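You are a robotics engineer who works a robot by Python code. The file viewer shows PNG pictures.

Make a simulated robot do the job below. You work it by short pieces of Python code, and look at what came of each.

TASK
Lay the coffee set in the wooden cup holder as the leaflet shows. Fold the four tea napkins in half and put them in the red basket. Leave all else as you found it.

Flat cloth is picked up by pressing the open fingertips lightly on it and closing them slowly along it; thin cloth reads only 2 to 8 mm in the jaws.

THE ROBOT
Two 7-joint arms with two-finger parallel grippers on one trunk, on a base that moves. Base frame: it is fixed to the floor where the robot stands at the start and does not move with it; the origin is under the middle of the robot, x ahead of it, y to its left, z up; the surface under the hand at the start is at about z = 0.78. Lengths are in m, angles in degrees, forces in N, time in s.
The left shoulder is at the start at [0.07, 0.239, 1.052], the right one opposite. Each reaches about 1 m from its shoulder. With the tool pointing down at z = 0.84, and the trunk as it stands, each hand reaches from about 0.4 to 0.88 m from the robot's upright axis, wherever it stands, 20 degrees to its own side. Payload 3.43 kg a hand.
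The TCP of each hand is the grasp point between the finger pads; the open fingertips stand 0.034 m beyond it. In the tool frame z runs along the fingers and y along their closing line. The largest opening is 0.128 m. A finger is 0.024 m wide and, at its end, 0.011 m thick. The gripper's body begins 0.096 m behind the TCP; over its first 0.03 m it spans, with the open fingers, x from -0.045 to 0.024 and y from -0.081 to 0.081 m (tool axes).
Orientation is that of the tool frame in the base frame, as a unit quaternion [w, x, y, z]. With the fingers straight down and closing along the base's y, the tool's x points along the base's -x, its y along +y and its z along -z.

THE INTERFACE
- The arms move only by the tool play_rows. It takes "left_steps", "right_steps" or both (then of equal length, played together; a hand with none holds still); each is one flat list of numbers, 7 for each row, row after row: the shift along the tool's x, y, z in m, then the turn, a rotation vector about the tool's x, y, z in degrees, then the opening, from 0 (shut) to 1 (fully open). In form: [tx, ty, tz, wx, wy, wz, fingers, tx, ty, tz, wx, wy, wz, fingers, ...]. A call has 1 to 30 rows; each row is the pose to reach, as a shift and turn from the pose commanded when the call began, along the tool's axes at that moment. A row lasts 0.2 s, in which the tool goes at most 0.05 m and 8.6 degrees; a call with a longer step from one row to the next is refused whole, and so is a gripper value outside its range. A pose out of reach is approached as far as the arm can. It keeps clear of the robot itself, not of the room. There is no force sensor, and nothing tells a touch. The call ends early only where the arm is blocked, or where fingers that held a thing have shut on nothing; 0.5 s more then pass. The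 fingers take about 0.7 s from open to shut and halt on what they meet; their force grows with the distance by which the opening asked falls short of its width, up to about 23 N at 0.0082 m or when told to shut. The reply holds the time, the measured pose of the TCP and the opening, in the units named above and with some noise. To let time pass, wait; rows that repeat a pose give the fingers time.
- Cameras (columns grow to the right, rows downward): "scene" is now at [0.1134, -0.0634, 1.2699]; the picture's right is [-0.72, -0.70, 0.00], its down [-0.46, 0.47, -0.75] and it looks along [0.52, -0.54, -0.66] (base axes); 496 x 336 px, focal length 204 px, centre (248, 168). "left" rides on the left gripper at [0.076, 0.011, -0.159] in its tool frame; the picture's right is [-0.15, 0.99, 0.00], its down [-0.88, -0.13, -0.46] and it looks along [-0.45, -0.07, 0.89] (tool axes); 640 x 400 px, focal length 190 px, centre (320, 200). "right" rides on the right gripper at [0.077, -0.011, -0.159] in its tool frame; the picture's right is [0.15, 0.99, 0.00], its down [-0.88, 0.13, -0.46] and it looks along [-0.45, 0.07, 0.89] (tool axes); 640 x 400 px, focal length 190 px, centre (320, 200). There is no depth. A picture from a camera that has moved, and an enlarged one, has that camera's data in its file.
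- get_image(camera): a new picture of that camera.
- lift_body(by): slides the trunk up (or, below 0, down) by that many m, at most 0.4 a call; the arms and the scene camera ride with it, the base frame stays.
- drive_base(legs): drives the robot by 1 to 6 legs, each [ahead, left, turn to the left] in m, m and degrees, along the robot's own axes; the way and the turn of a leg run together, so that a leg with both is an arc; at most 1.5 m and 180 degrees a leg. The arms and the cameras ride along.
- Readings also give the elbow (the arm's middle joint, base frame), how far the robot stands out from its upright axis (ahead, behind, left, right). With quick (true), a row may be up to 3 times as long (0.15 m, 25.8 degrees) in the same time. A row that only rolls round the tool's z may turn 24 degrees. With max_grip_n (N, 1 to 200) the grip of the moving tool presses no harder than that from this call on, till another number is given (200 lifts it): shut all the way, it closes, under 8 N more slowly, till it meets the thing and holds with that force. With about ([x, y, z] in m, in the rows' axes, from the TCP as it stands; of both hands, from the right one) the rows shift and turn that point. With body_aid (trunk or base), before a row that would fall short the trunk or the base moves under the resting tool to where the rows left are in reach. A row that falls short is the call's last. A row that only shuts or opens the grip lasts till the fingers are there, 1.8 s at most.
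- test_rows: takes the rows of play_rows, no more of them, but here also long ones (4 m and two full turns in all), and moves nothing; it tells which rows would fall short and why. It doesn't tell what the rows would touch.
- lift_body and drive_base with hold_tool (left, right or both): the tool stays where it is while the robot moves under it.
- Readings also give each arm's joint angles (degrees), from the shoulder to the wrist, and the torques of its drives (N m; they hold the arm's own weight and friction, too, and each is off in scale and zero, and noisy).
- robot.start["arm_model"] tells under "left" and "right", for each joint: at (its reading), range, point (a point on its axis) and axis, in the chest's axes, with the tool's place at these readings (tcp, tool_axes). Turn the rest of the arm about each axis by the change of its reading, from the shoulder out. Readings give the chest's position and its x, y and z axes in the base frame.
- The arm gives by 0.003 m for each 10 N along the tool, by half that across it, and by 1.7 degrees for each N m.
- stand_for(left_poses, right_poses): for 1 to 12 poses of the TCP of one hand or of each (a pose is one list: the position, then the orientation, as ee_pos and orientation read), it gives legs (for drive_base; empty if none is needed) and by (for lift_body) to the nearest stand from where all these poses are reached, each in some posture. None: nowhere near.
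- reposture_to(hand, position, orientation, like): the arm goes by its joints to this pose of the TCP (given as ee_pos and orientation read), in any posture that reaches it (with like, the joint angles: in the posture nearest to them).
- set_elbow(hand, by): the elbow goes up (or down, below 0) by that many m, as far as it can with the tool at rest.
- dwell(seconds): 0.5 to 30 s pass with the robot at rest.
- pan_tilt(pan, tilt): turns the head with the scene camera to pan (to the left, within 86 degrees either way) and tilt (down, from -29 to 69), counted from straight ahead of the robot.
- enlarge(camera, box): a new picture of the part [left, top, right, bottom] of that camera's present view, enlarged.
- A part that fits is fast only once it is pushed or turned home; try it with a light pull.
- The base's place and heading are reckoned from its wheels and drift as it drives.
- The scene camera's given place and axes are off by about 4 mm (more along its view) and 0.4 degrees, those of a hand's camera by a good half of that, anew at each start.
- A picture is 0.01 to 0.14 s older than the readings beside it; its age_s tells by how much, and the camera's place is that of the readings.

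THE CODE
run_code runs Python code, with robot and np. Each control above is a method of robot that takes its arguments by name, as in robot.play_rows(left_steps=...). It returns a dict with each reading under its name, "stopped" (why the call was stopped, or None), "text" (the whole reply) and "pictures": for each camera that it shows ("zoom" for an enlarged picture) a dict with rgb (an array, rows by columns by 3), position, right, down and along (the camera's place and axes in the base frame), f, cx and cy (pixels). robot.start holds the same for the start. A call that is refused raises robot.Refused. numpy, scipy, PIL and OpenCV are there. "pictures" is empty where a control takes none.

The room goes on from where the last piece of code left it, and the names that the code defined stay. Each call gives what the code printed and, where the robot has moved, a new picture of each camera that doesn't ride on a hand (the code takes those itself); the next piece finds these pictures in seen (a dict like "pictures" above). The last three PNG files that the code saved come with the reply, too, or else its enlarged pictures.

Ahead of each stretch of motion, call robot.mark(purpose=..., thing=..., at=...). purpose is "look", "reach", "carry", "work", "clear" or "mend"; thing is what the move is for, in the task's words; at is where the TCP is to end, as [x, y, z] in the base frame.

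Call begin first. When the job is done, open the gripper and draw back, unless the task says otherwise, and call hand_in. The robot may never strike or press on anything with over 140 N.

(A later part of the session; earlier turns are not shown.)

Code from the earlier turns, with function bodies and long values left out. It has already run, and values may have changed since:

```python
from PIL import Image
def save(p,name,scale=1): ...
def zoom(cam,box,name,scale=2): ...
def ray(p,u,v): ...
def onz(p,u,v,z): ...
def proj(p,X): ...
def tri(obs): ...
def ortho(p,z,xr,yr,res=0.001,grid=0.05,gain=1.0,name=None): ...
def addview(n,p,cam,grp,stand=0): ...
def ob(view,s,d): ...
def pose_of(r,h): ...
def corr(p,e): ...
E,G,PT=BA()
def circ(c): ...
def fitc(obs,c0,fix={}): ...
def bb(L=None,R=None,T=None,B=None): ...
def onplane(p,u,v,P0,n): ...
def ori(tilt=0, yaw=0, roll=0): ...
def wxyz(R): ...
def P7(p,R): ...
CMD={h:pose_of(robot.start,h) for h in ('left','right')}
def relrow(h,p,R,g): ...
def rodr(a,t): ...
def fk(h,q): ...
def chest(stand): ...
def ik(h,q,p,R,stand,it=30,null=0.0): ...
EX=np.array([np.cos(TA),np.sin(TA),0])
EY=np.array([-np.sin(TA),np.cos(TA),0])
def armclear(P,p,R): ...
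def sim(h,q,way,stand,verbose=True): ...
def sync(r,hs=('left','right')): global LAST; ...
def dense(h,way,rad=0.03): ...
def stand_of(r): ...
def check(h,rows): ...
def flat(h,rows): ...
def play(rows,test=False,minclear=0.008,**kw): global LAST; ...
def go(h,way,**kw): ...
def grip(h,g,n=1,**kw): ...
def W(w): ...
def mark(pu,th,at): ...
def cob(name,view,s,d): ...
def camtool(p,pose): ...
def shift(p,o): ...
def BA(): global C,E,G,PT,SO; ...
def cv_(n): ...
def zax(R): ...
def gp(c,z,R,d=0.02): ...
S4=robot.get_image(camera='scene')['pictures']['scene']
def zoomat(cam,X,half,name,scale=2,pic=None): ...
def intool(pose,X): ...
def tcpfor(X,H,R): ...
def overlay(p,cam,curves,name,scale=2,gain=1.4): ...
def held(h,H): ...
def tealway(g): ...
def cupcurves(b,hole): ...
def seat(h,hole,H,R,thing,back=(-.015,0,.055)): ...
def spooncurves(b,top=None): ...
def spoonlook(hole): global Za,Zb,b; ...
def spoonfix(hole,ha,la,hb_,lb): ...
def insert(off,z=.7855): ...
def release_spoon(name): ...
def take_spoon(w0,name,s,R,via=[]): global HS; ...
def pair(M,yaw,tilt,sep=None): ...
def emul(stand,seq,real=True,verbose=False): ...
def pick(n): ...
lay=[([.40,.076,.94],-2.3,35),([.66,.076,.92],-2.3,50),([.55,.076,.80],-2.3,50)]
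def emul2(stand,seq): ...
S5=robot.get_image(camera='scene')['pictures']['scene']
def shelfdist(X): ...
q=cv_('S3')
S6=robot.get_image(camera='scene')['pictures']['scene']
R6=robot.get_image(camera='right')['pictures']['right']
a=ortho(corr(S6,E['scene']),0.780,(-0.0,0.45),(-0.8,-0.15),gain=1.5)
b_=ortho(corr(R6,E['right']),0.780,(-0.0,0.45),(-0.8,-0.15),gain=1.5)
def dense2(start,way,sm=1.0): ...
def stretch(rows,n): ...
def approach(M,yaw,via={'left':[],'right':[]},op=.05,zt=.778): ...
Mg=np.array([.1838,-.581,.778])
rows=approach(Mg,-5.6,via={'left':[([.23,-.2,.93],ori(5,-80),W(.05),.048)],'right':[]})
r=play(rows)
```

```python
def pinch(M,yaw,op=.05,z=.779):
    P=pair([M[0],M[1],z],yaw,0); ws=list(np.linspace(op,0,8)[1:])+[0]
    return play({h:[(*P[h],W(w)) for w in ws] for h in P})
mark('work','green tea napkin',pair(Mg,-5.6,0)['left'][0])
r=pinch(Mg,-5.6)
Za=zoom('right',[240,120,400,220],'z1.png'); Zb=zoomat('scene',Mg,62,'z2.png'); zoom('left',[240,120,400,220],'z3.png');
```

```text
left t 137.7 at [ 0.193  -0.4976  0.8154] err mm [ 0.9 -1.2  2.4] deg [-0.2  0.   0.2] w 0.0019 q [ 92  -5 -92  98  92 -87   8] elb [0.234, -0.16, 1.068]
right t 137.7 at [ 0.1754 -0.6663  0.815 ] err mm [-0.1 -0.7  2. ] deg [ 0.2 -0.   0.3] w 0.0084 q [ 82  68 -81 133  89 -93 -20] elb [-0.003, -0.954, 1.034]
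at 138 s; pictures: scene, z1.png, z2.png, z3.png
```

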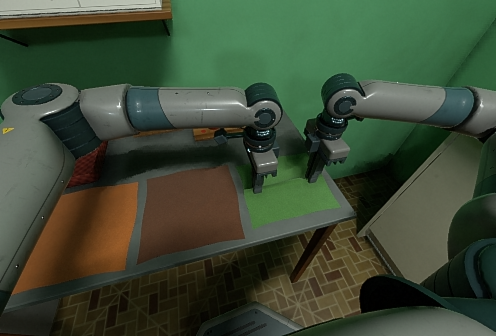

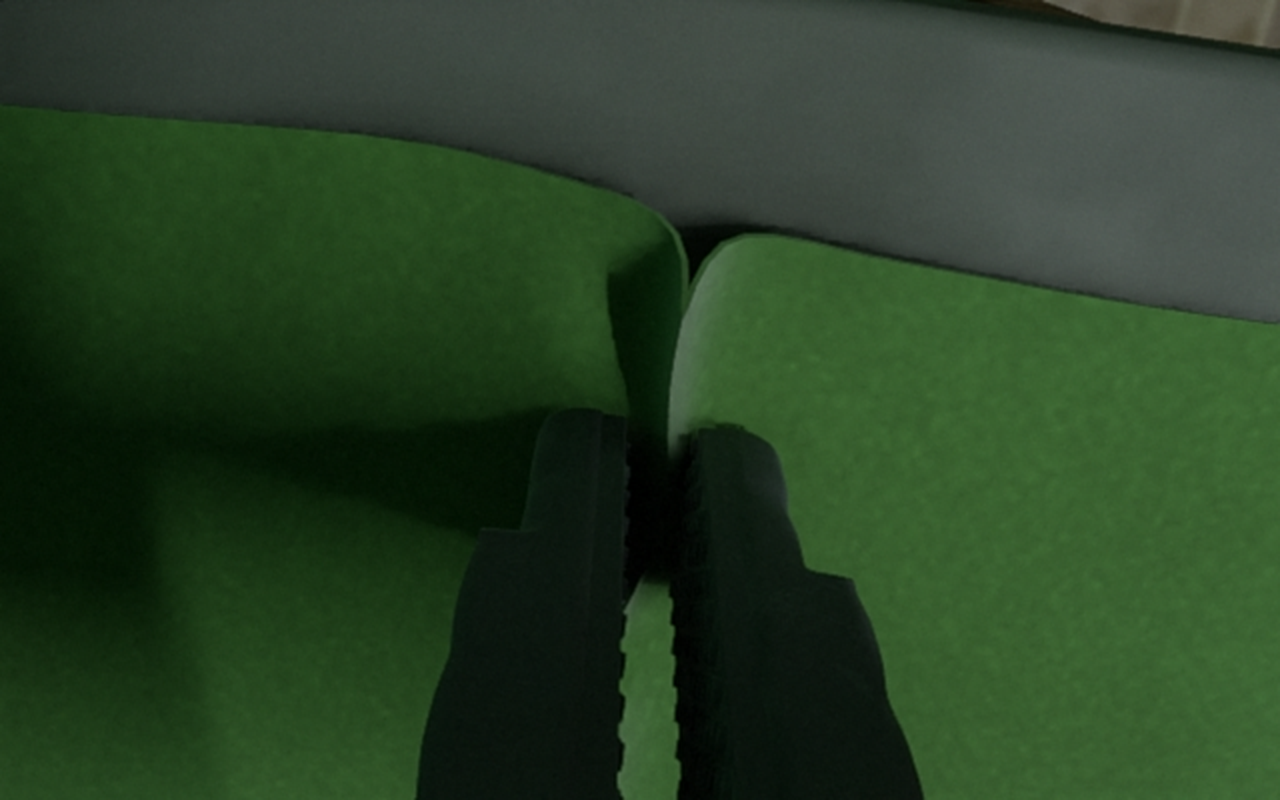

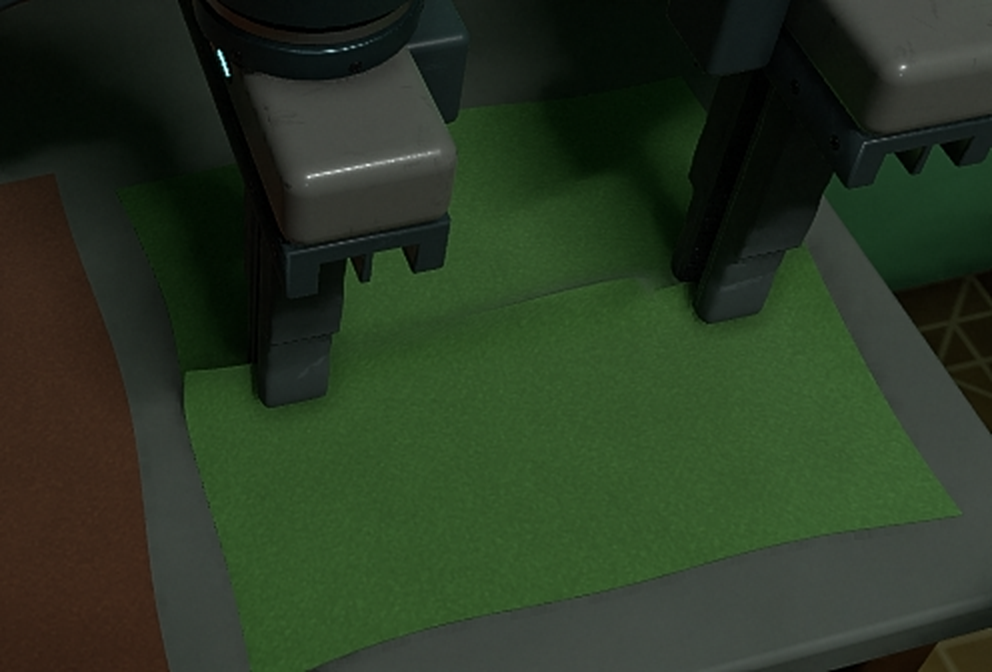

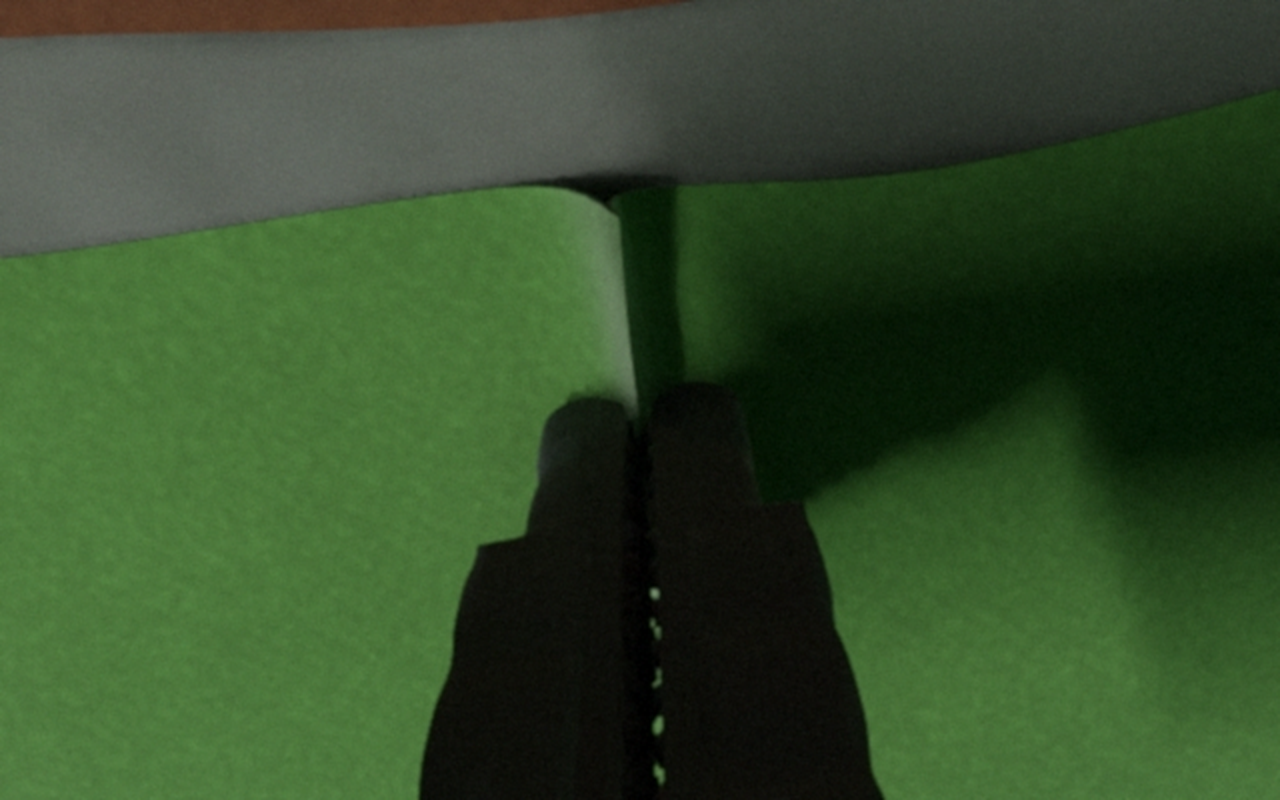

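```python
mark('work','green tea napkin',pair([Mg[0],Mg[1],.925],-5.6,0)['left'][0])
rows=dense2(([Mg[0],Mg[1],.779],-5.6,0,0),[([Mg[0],Mg[1],.80],-5.6,0,0,.01),([Mg[0]+.01,Mg[1],.925],-5.6,0,0,.022)])
r=play(rows)
p=robot.get_image(camera='right')['pictures']['right']; save(p,'z1.png',2)
Zb=zoomat('scene',Mg+[0,0,.08],80,'z2.png',2)
p=robot.get_image(camera='left')['pictures']['left']; save(p,'z3.png',2)
```

```text
left t 140.8 at [ 0.2027 -0.4963  0.9596] err mm [0.6 0.1 0.6] deg [-0.2  0.   0.2] w 0.0019 q [103  -5 -82  93 103 -96   4] elb [0.223, -0.159, 1.153]
right t 140.8 at [ 0.1848 -0.667   0.9595] err mm [-0.7 -1.4  0.5] deg [ 0.2 -0.4 -0.2] w 0.0019 q [  99   65  -74  127  107 -106  -19] elb [0.015, -0.943, 1.094]
at 141 s; pictures: scene, z1.png, z2.png, z3.png
```

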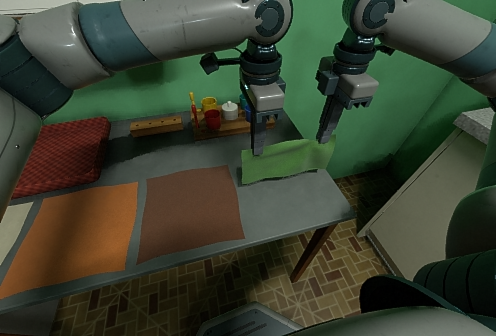

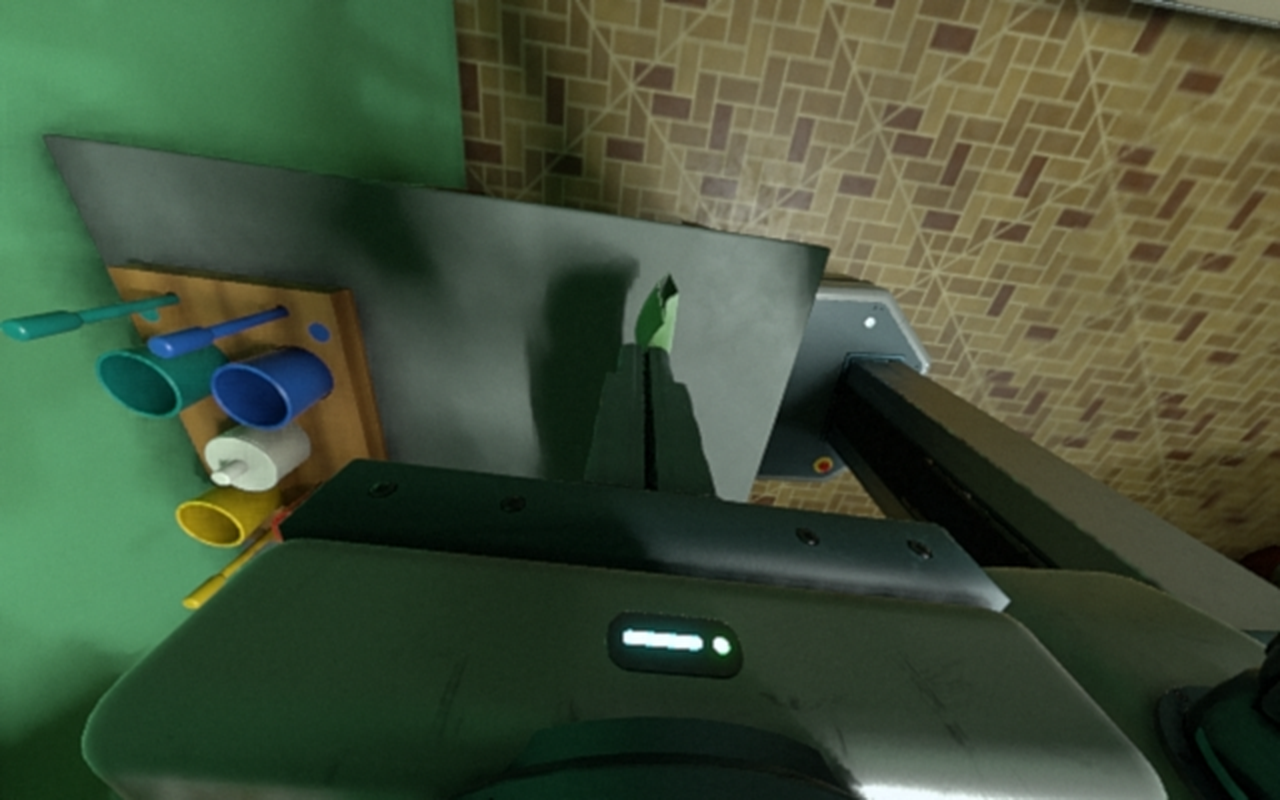

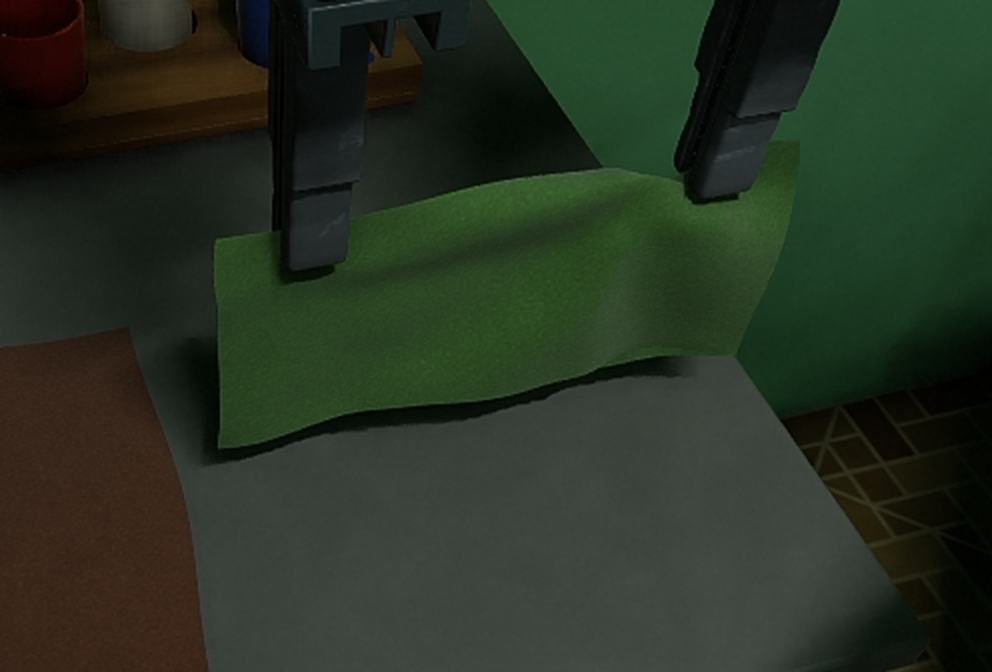

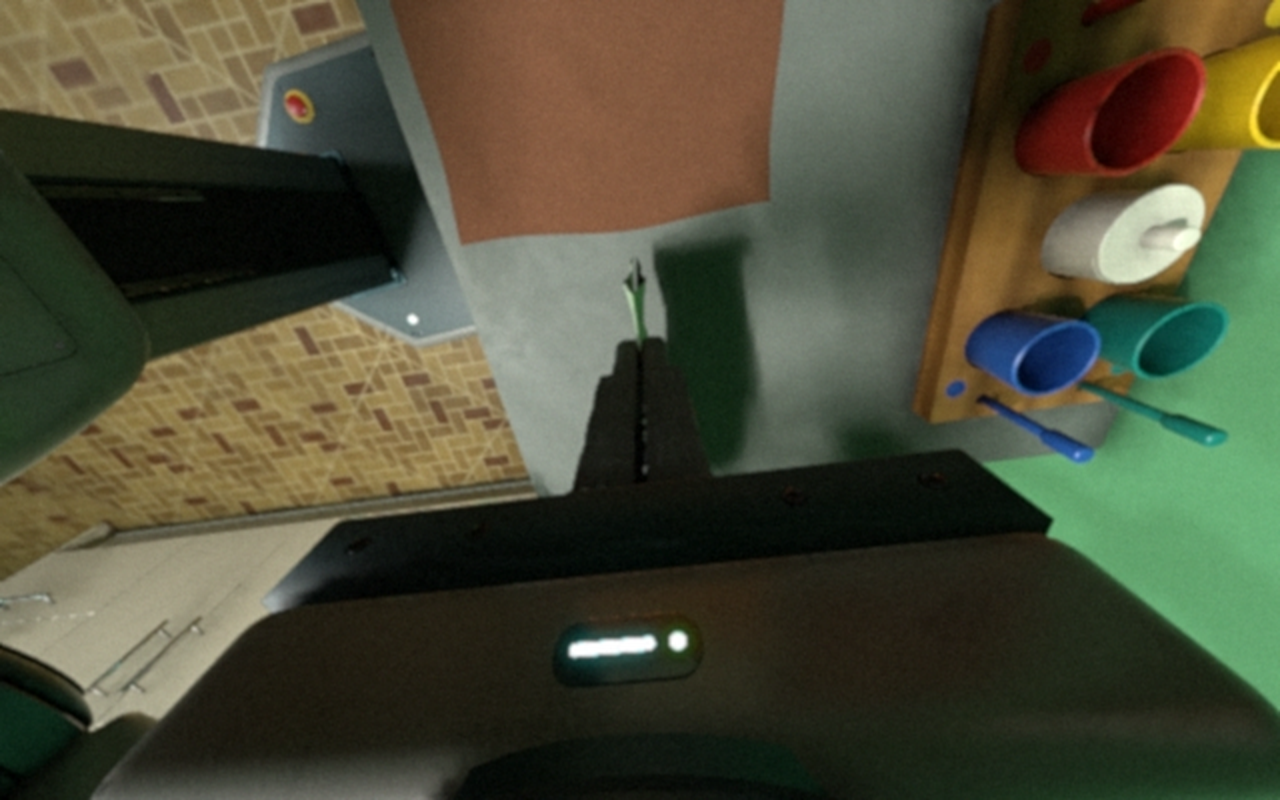

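```python
q=corr(Zb,E['scene']); Mh=np.array([Mg[0]+.01,Mg[1],.925]); nx=np.array([np.cos(np.radians(-5.6)),np.sin(np.radians(-5.6)),0])
for uv in [(219,447),(735,355),(480,398),(216,240),(799,141),(500,182)]: print(uv,onplane(q,uv[0]/2,uv[1]/2,Mh,nx))
zoom('left',[290,115,350,180],'z1.png'); zoom('right',[300,120,360,185],'z2.png')
mark('carry','green tea napkin',[.235,-.235,.96])
r=robot.drive_base(legs=[[0,0.2,8]]); print(r['robot x, y, heading'],r['stopped'],r['left_grip_width'],r['right_grip_width'])
r=robot.pan_tilt(pan=4,tilt=42); sync(r)
S7=robot.get_image(camera='scene')['pictures']['scene']; save(S7,'scene7.png',3)
print(CMD['left'][0],CMD['right'][0])
```

```text
(219, 447) [ 0.2058 -0.4587  0.8102]
(735, 355) [ 0.1806 -0.7158  0.8007]
(480, 398) [ 0.1936 -0.5831  0.8074]
(216, 240) [ 0.2057 -0.46    0.9366]
(799, 141) [ 0.1819 -0.7024  0.9354]
(500, 182) [ 0.1947 -0.5723  0.9412]
[-0.2726, -0.1257, 8.1] None 0.0019 0.0019
[ 0.207  -0.2283  0.9592] [ 0.2139 -0.3991  0.9587]
at 145 s; pictures: scene, z1.png, z2.png, scene7.png
```

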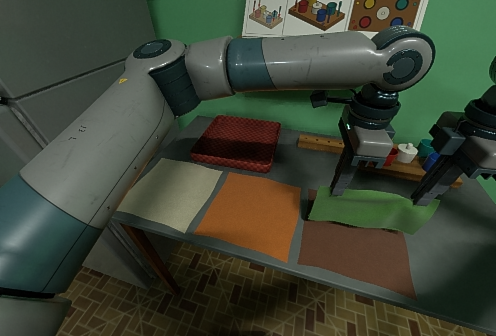

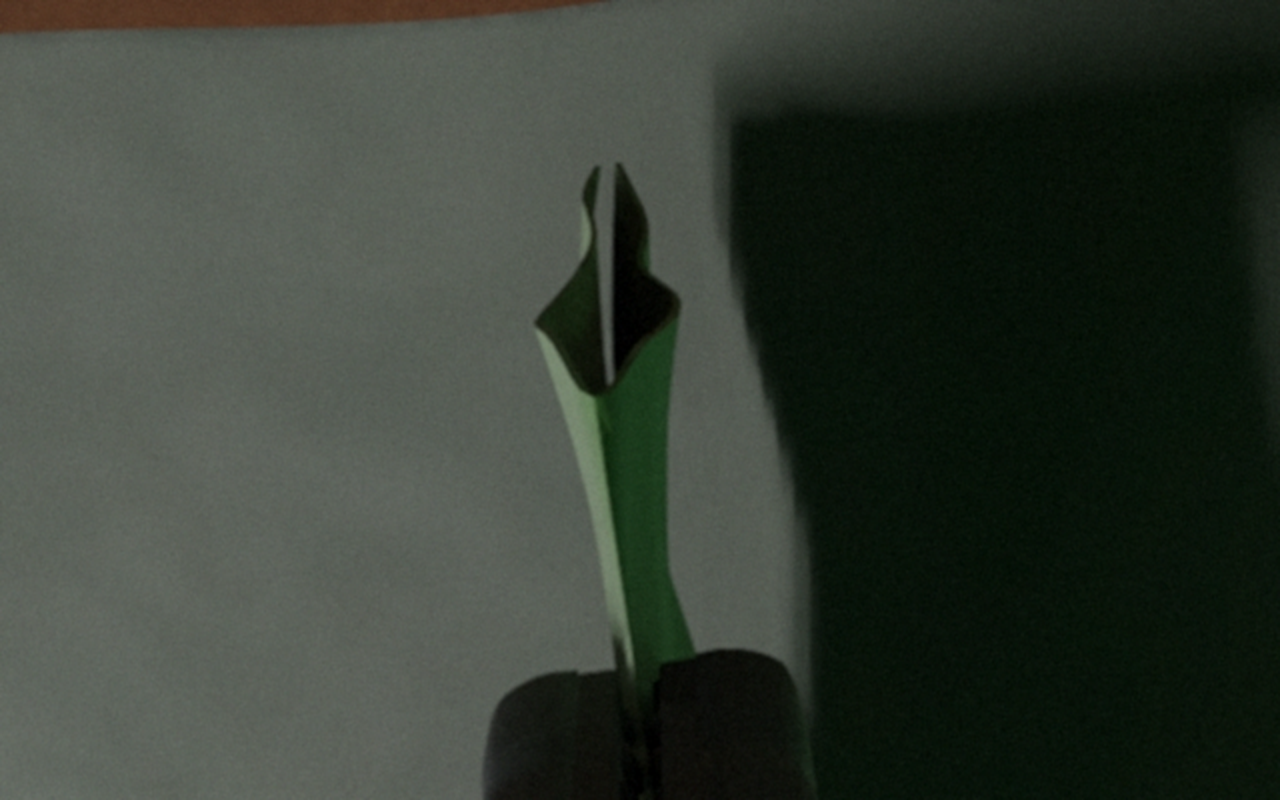

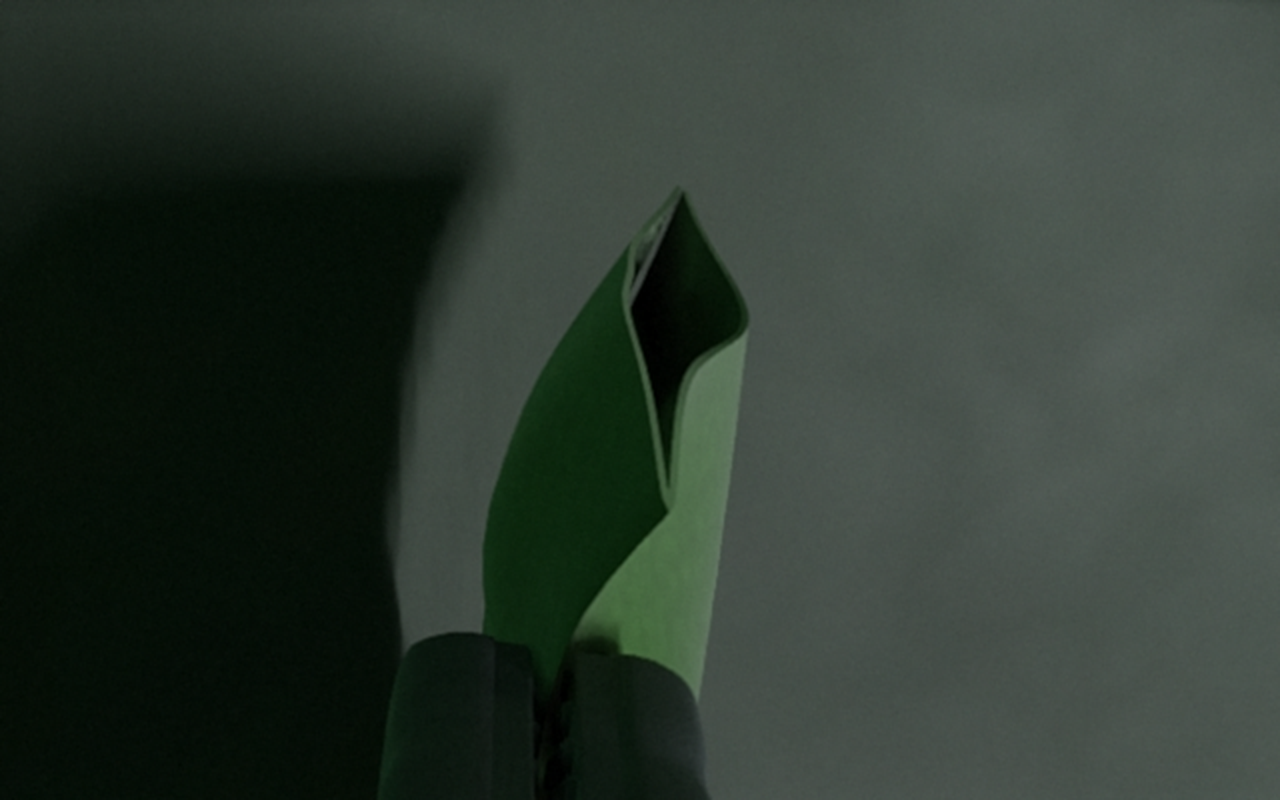

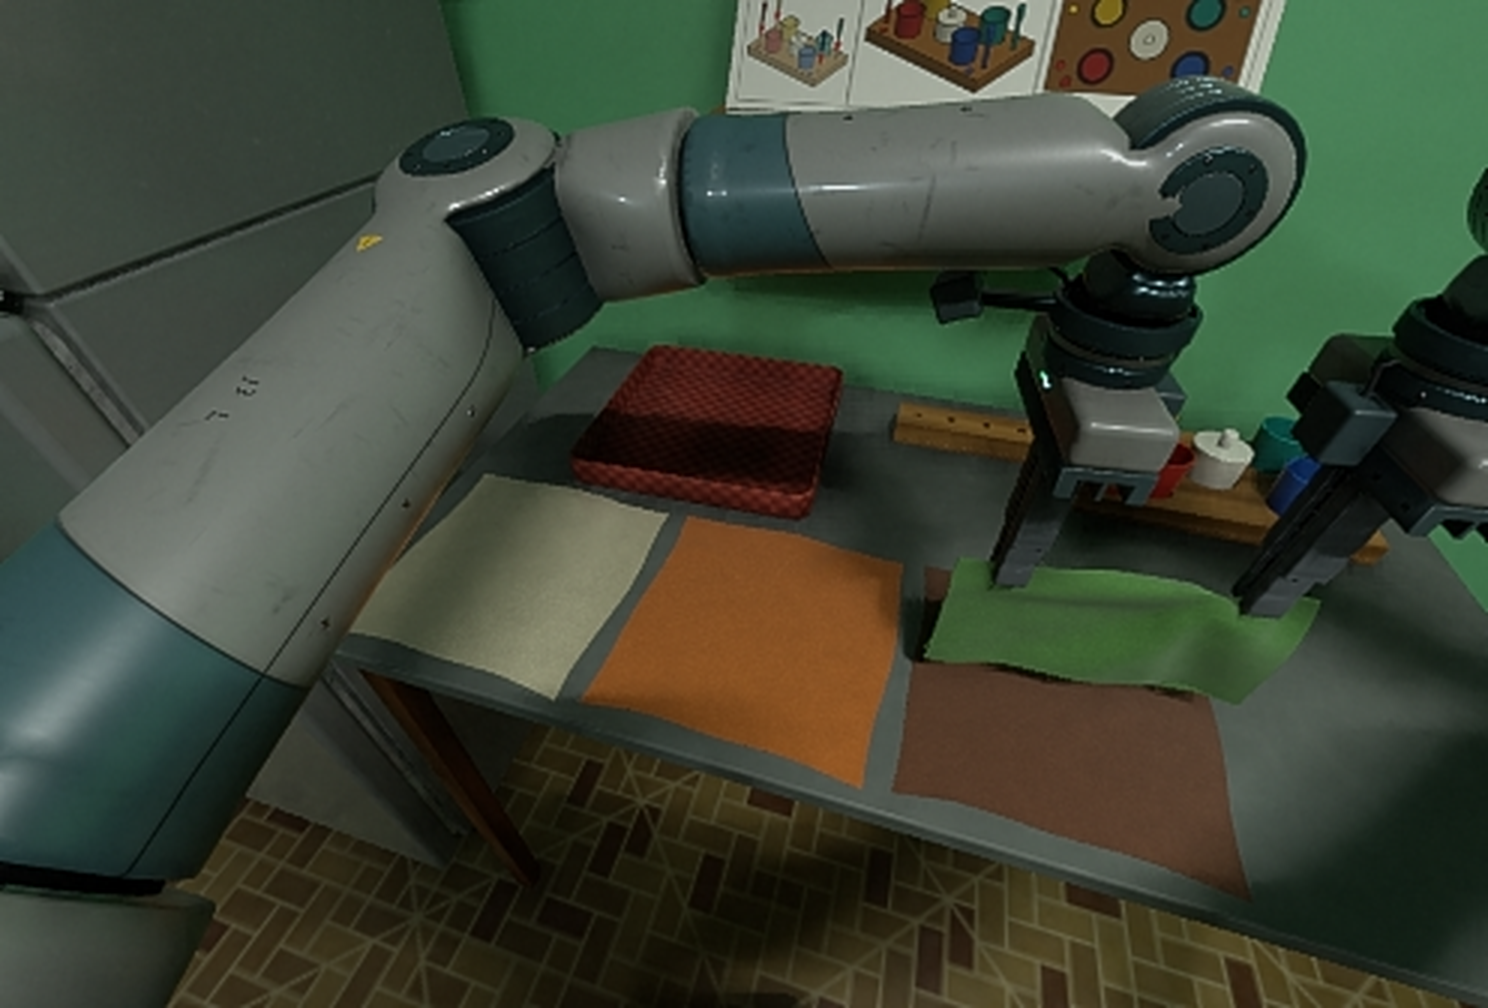

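```python
q=corr(S7,E['scene'])
Z7=zoom('scene',[170,100,310,195],'z1.png',3)
a=ortho(corr(Z7,E['scene']),0.815,(0.33,0.78),(-0.15,0.33),gain=1.8); b_=ortho(q,0.780,(0.0,0.45),(-0.5,0.42),gain=1.5)
Image.fromarray(np.concatenate([a,b_],1)).save('o1.png')
for n,l in dict(beige=[(486,475),(669,513),(555,698)],orange=[(687,517),(903,563),(862,786),(583,700)],brown=[(924,567),(894,789),(1250,897)]).items(): print(n,[onz(q,u/3,v/3,.7805)[:2] for u,v in l])
def nowpair():
    t={h:CMD[h][0]+zax(CMD[h][1])*.034 for h in CMD}; d=t['left']-t['right']
    return (t['left']+t['right'])/2,np.degrees(np.arctan2(-d[0],d[1])),np.linalg.norm(d)
print(nowpair())
```

```text
beige [array([0.3828, 0.3429]), array([0.3632, 0.0966]), array([0.1119, 0.124 ])]
orange [array([0.361, 0.074]), array([ 0.3396, -0.1739]), array([ 0.0906, -0.1467]), array([0.1152, 0.099 ])]
brown [array([ 0.3384, -0.196 ]), array([ 0.0935, -0.1715]), array([ 0.0696, -0.4169])]
(array([ 0.2105, -0.3137,  0.925 ]), np.float64(2.360822587712954), np.float64(0.17108728413504004))
at 145 s; pictures: z1.png, o1.png
```

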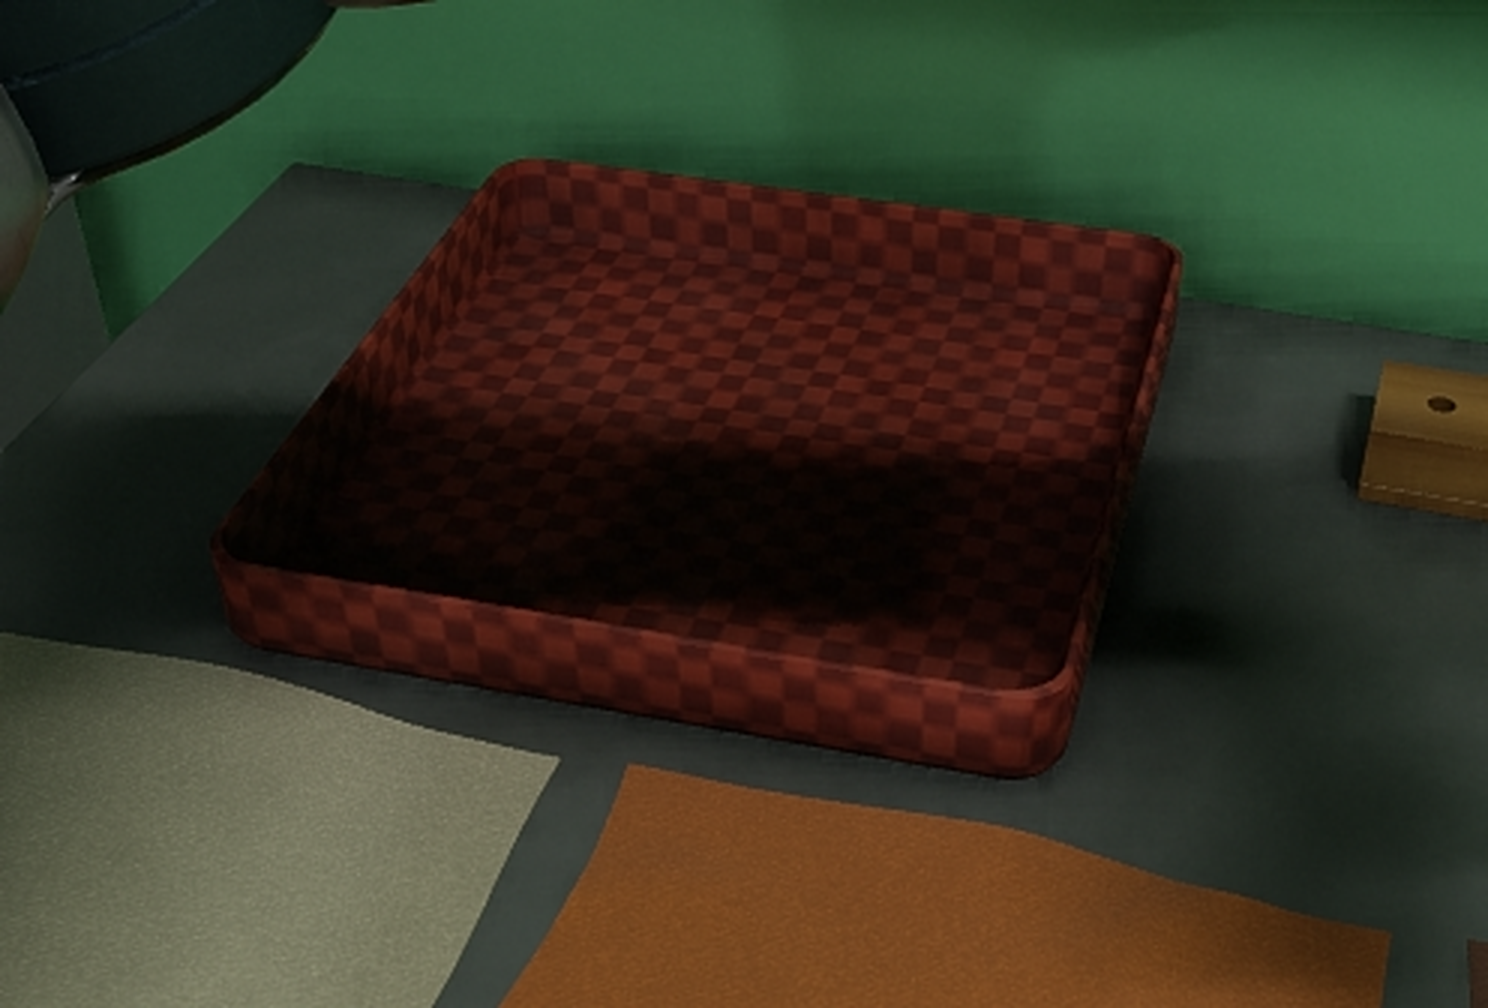

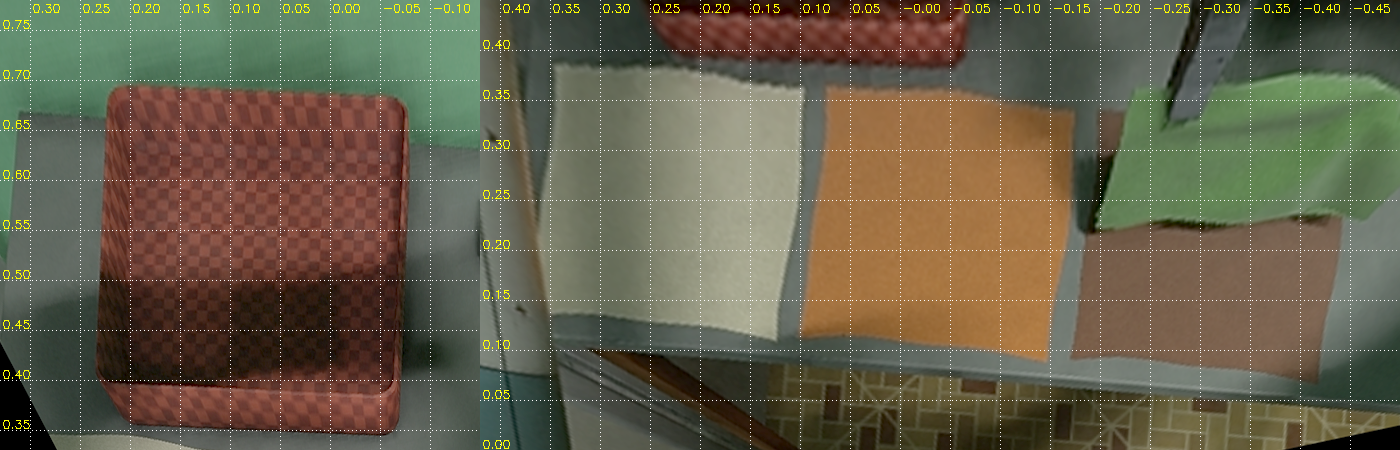

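```python
BY=-2.3; BC=np.array([.540,.078]); bx=np.array([np.cos(np.radians(BY)),np.sin(np.radians(BY))]); by_=np.array([-bx[1],bx[0]])
def BP(x,z,dy=0): return [*(BC+bx*(x-.540)+by_*dy),z]
M0,yw0,_=nowpair()
def carryway(xs,zs,tilt,dy=0): return [([.33,-.08,.95],0,15,0,.038),(BP(.44,.948,dy),BY,min(tilt,38),0,.036),(BP(xs-.05,.93,dy),BY,tilt-2,0,.03),(BP(xs,zs,dy),BY,tilt,0,.018)]
way=carryway(.662,.914,55,.002)
lay1=[(BP(.62,.878,.002),BY,50,0,.016),(BP(.565,.822,.002),BY,38,0,.016),(BP(.548,.80,.002),BY,30,0,.012)]
rows=dense2((M0,yw0,0,0),way)
for h,v in dense2((M0,yw0,0,0),way+lay1).items(): print(h,check(h,v))
play(rows,test=True)
print(robot.test_rows(**{h+'_steps':[x for w in way+lay1 for x in relrow(h,*pair(w[0],w[1],w[2])[h],0)] for h in CMD})['text'])
```

```text
left {'clear': 0.059, 'err': np.float64(0.0), 'marg': 19, 'q': array([ 89.,  28., -91.,  73.,  71., -64., -51.])}
right {'clear': 0.022, 'err': np.float64(0.0), 'marg': 10, 'q': array([ 92.,   5., -97.,  66.,  66., -76., -14.])}
left 23 {'clear': 0.059, 'err': np.float64(0.0), 'marg': 19, 'q': array([ 90.,  24., -88.,  65.,  55., -47., -46.])}
right 23 {'clear': 0.022, 'err': np.float64(0.0), 'marg': 10, 'q': array([  97.,    3., -102.,   58.,   48.,  -66.,  -10.])}
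every row is in reach
every row is in reach
at 145 s; pictures: scene
```

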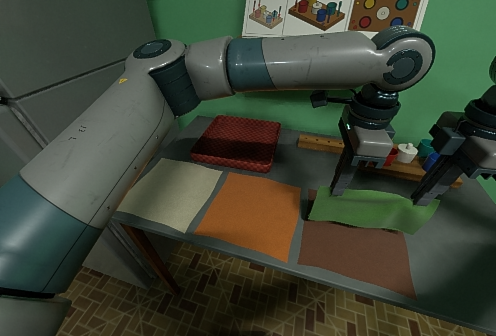

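```python
mark('carry','green tea napkin',pair(*lay1[-1][:3])['left'][0])
r=play(rows)
def hands(name,box=None):
    ims=[]
    for h in ('left','right'):
        p=robot.enlarge(camera=h,box=box or [160,40,480,240])['pictures']['zoom']; ims.append((255*(np.asarray(p['rgb'])/255.)**(1/1.4)).astype(np.uint8))
    Image.fromarray(np.concatenate(ims,1)).save(name)
hands('z1.png')
def basket(name='z2.png'):
    global ZB
    ZB=robot.enlarge(camera='scene',box=[170,85,310,180])['pictures']['zoom']; overlay(ZB,'scene',[],name,scale=3,gain=1.5)
basket()
```

```text
left t 150.5 at [0.638  0.1606 0.9342] err mm [ 0.4 -0.6  0.7] deg [ 0.3 -0.   0.1] w 0.0019 q [ 89  24 -84  66  52 -50 -47] elb [0.141, 0.323, 1.048]
right t 150.5 at [ 0.6304 -0.007   0.9332] err mm [-0.3  1.7 -0.3] deg [0.  0.1 0.1] w 0.0019 q [ 95   4 -97  60  44 -68 -12] elb [0.253, -0.2879, 1.088]
at 151 s; pictures: scene, z1.png, z2.png
```

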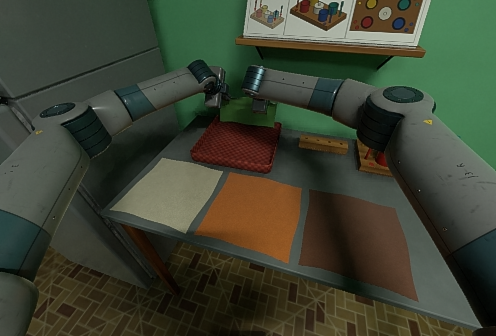

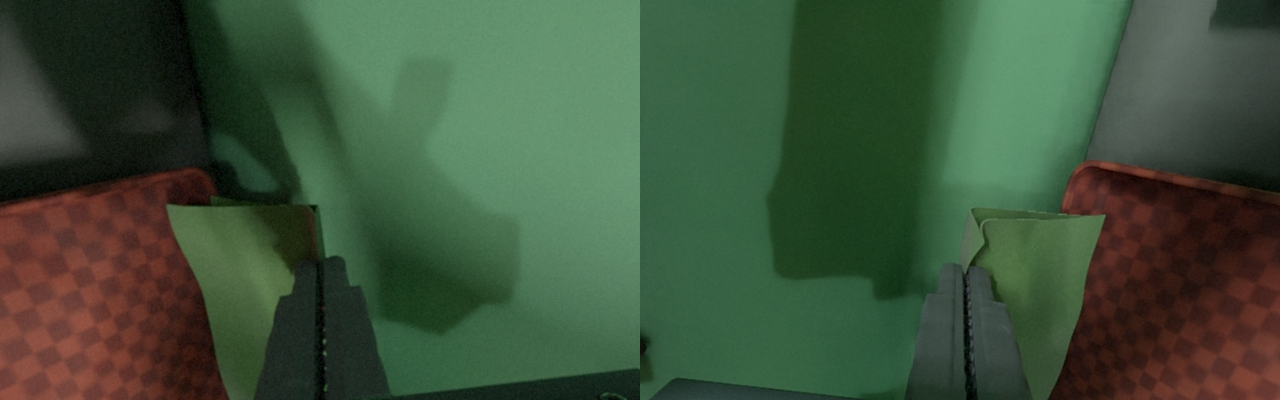

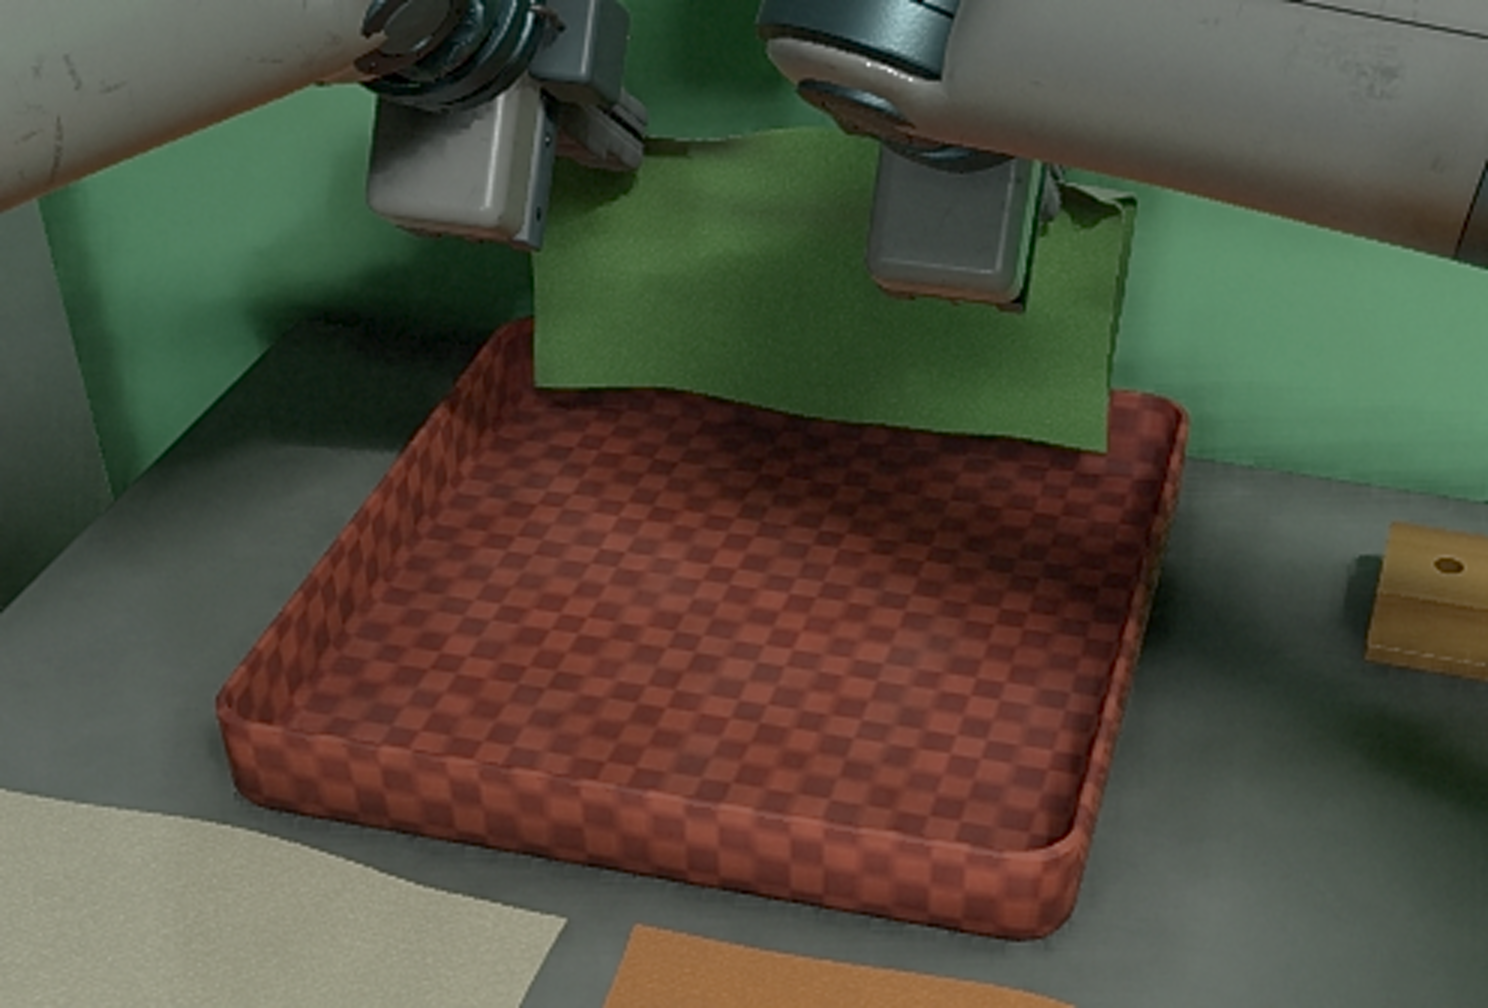

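```python
pl=zoom('left',[224,100,352,180],'z1.png'); pr=zoom('right',[300,100,428,180],'z2.png')
def fromhands(p,u,v): # pixel of the 'hands' picture -> pixel of p
    return ((160+u/2-320)*p['f']/189.5+p['cx'],(40+v/2-200)*p['f']/189.5+p['cy'])
qs=corr(ZB,E['scene'])
print(tri([(qs,535/3,386/3),(corr(pl,E['left']),*fromhands(pl,168,205))]))
print(tri([(qs,1106/3,452/3),(corr(pr,E['right']),*fromhands(pr,1105-640,214))]))
```

```text
(array([0.6644, 0.2023, 0.7987]), [0.001, 0.001])
(array([ 0.6554, -0.0472,  0.802 ]), [0.0014, 0.0014])
at 151 s; pictures: z1.png, z2.png
```

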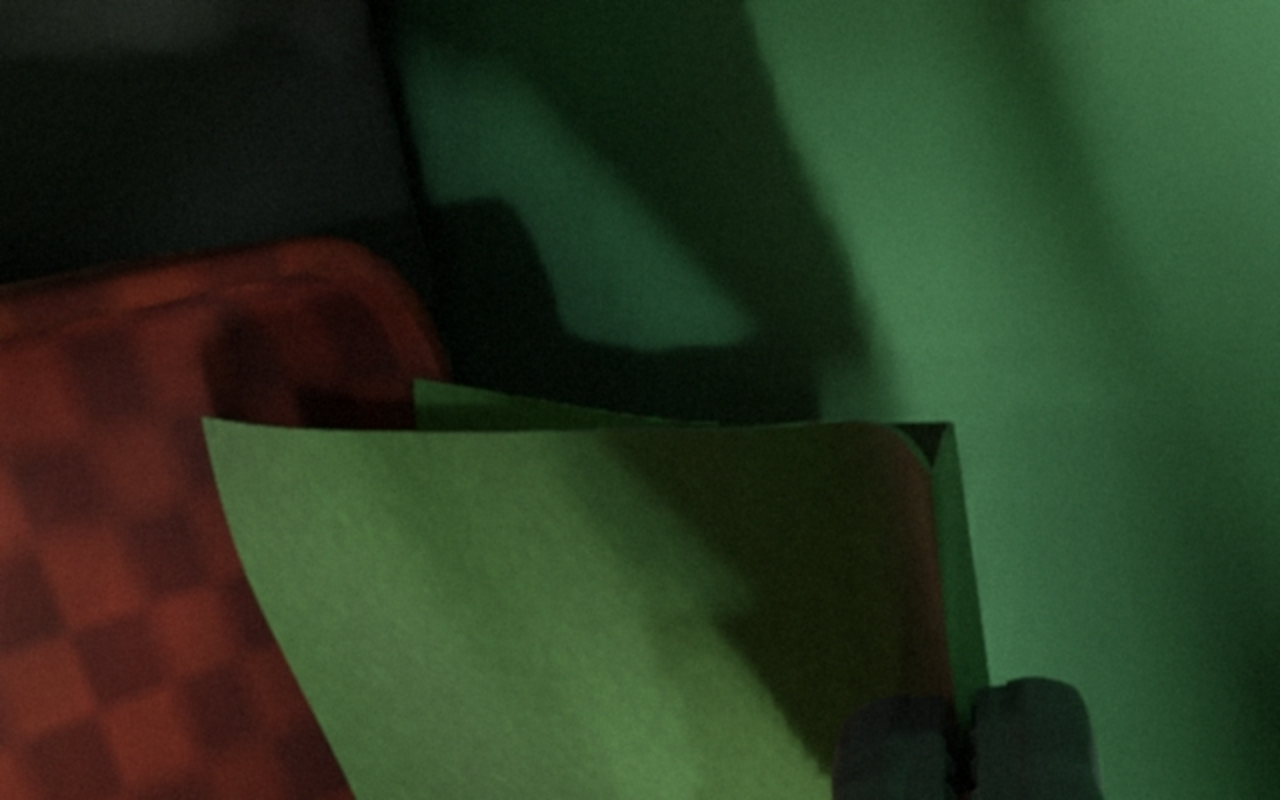

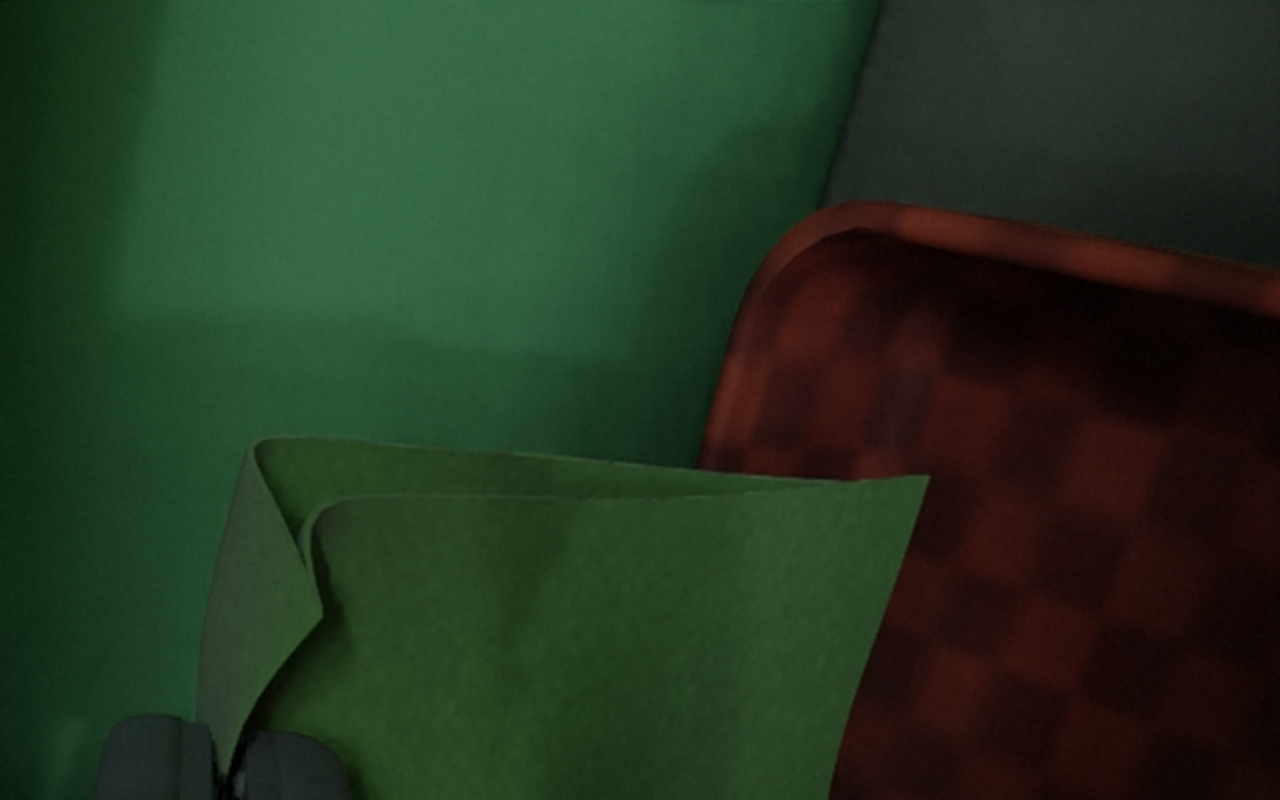

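```python
lay1=[(BP(.645,.898,.002),BY,52,0,.012),(BP(.605,.862,.002),BY,46,0,.015),(BP(.56,.82,.002),BY,37,0,.015),(BP(.54,.80,.002),BY,30,0,.012)]
r=play(dense2(way[-1][:4],lay1))
hands('z1.png'); basket()
```

```text
left t 154.8 at [0.5264 0.1659 0.8303] err mm [-0.1  0.3  0.9] deg [-0.3  0.1  0. ] w 0.0019 q [ 87  30 -87  77  68 -67 -50] elb [0.121, 0.356, 1.034]
right t 154.8 at [ 0.519  -0.0032  0.8298] err mm [-0.7  1.1  0.4] deg [-0.2 -0.2 -0. ] w 0.0019 q [ 90   6 -93  70  62 -79 -13] elb [0.257, -0.307, 1.053]
at 155 s; pictures: scene, z1.png, z2.png
```

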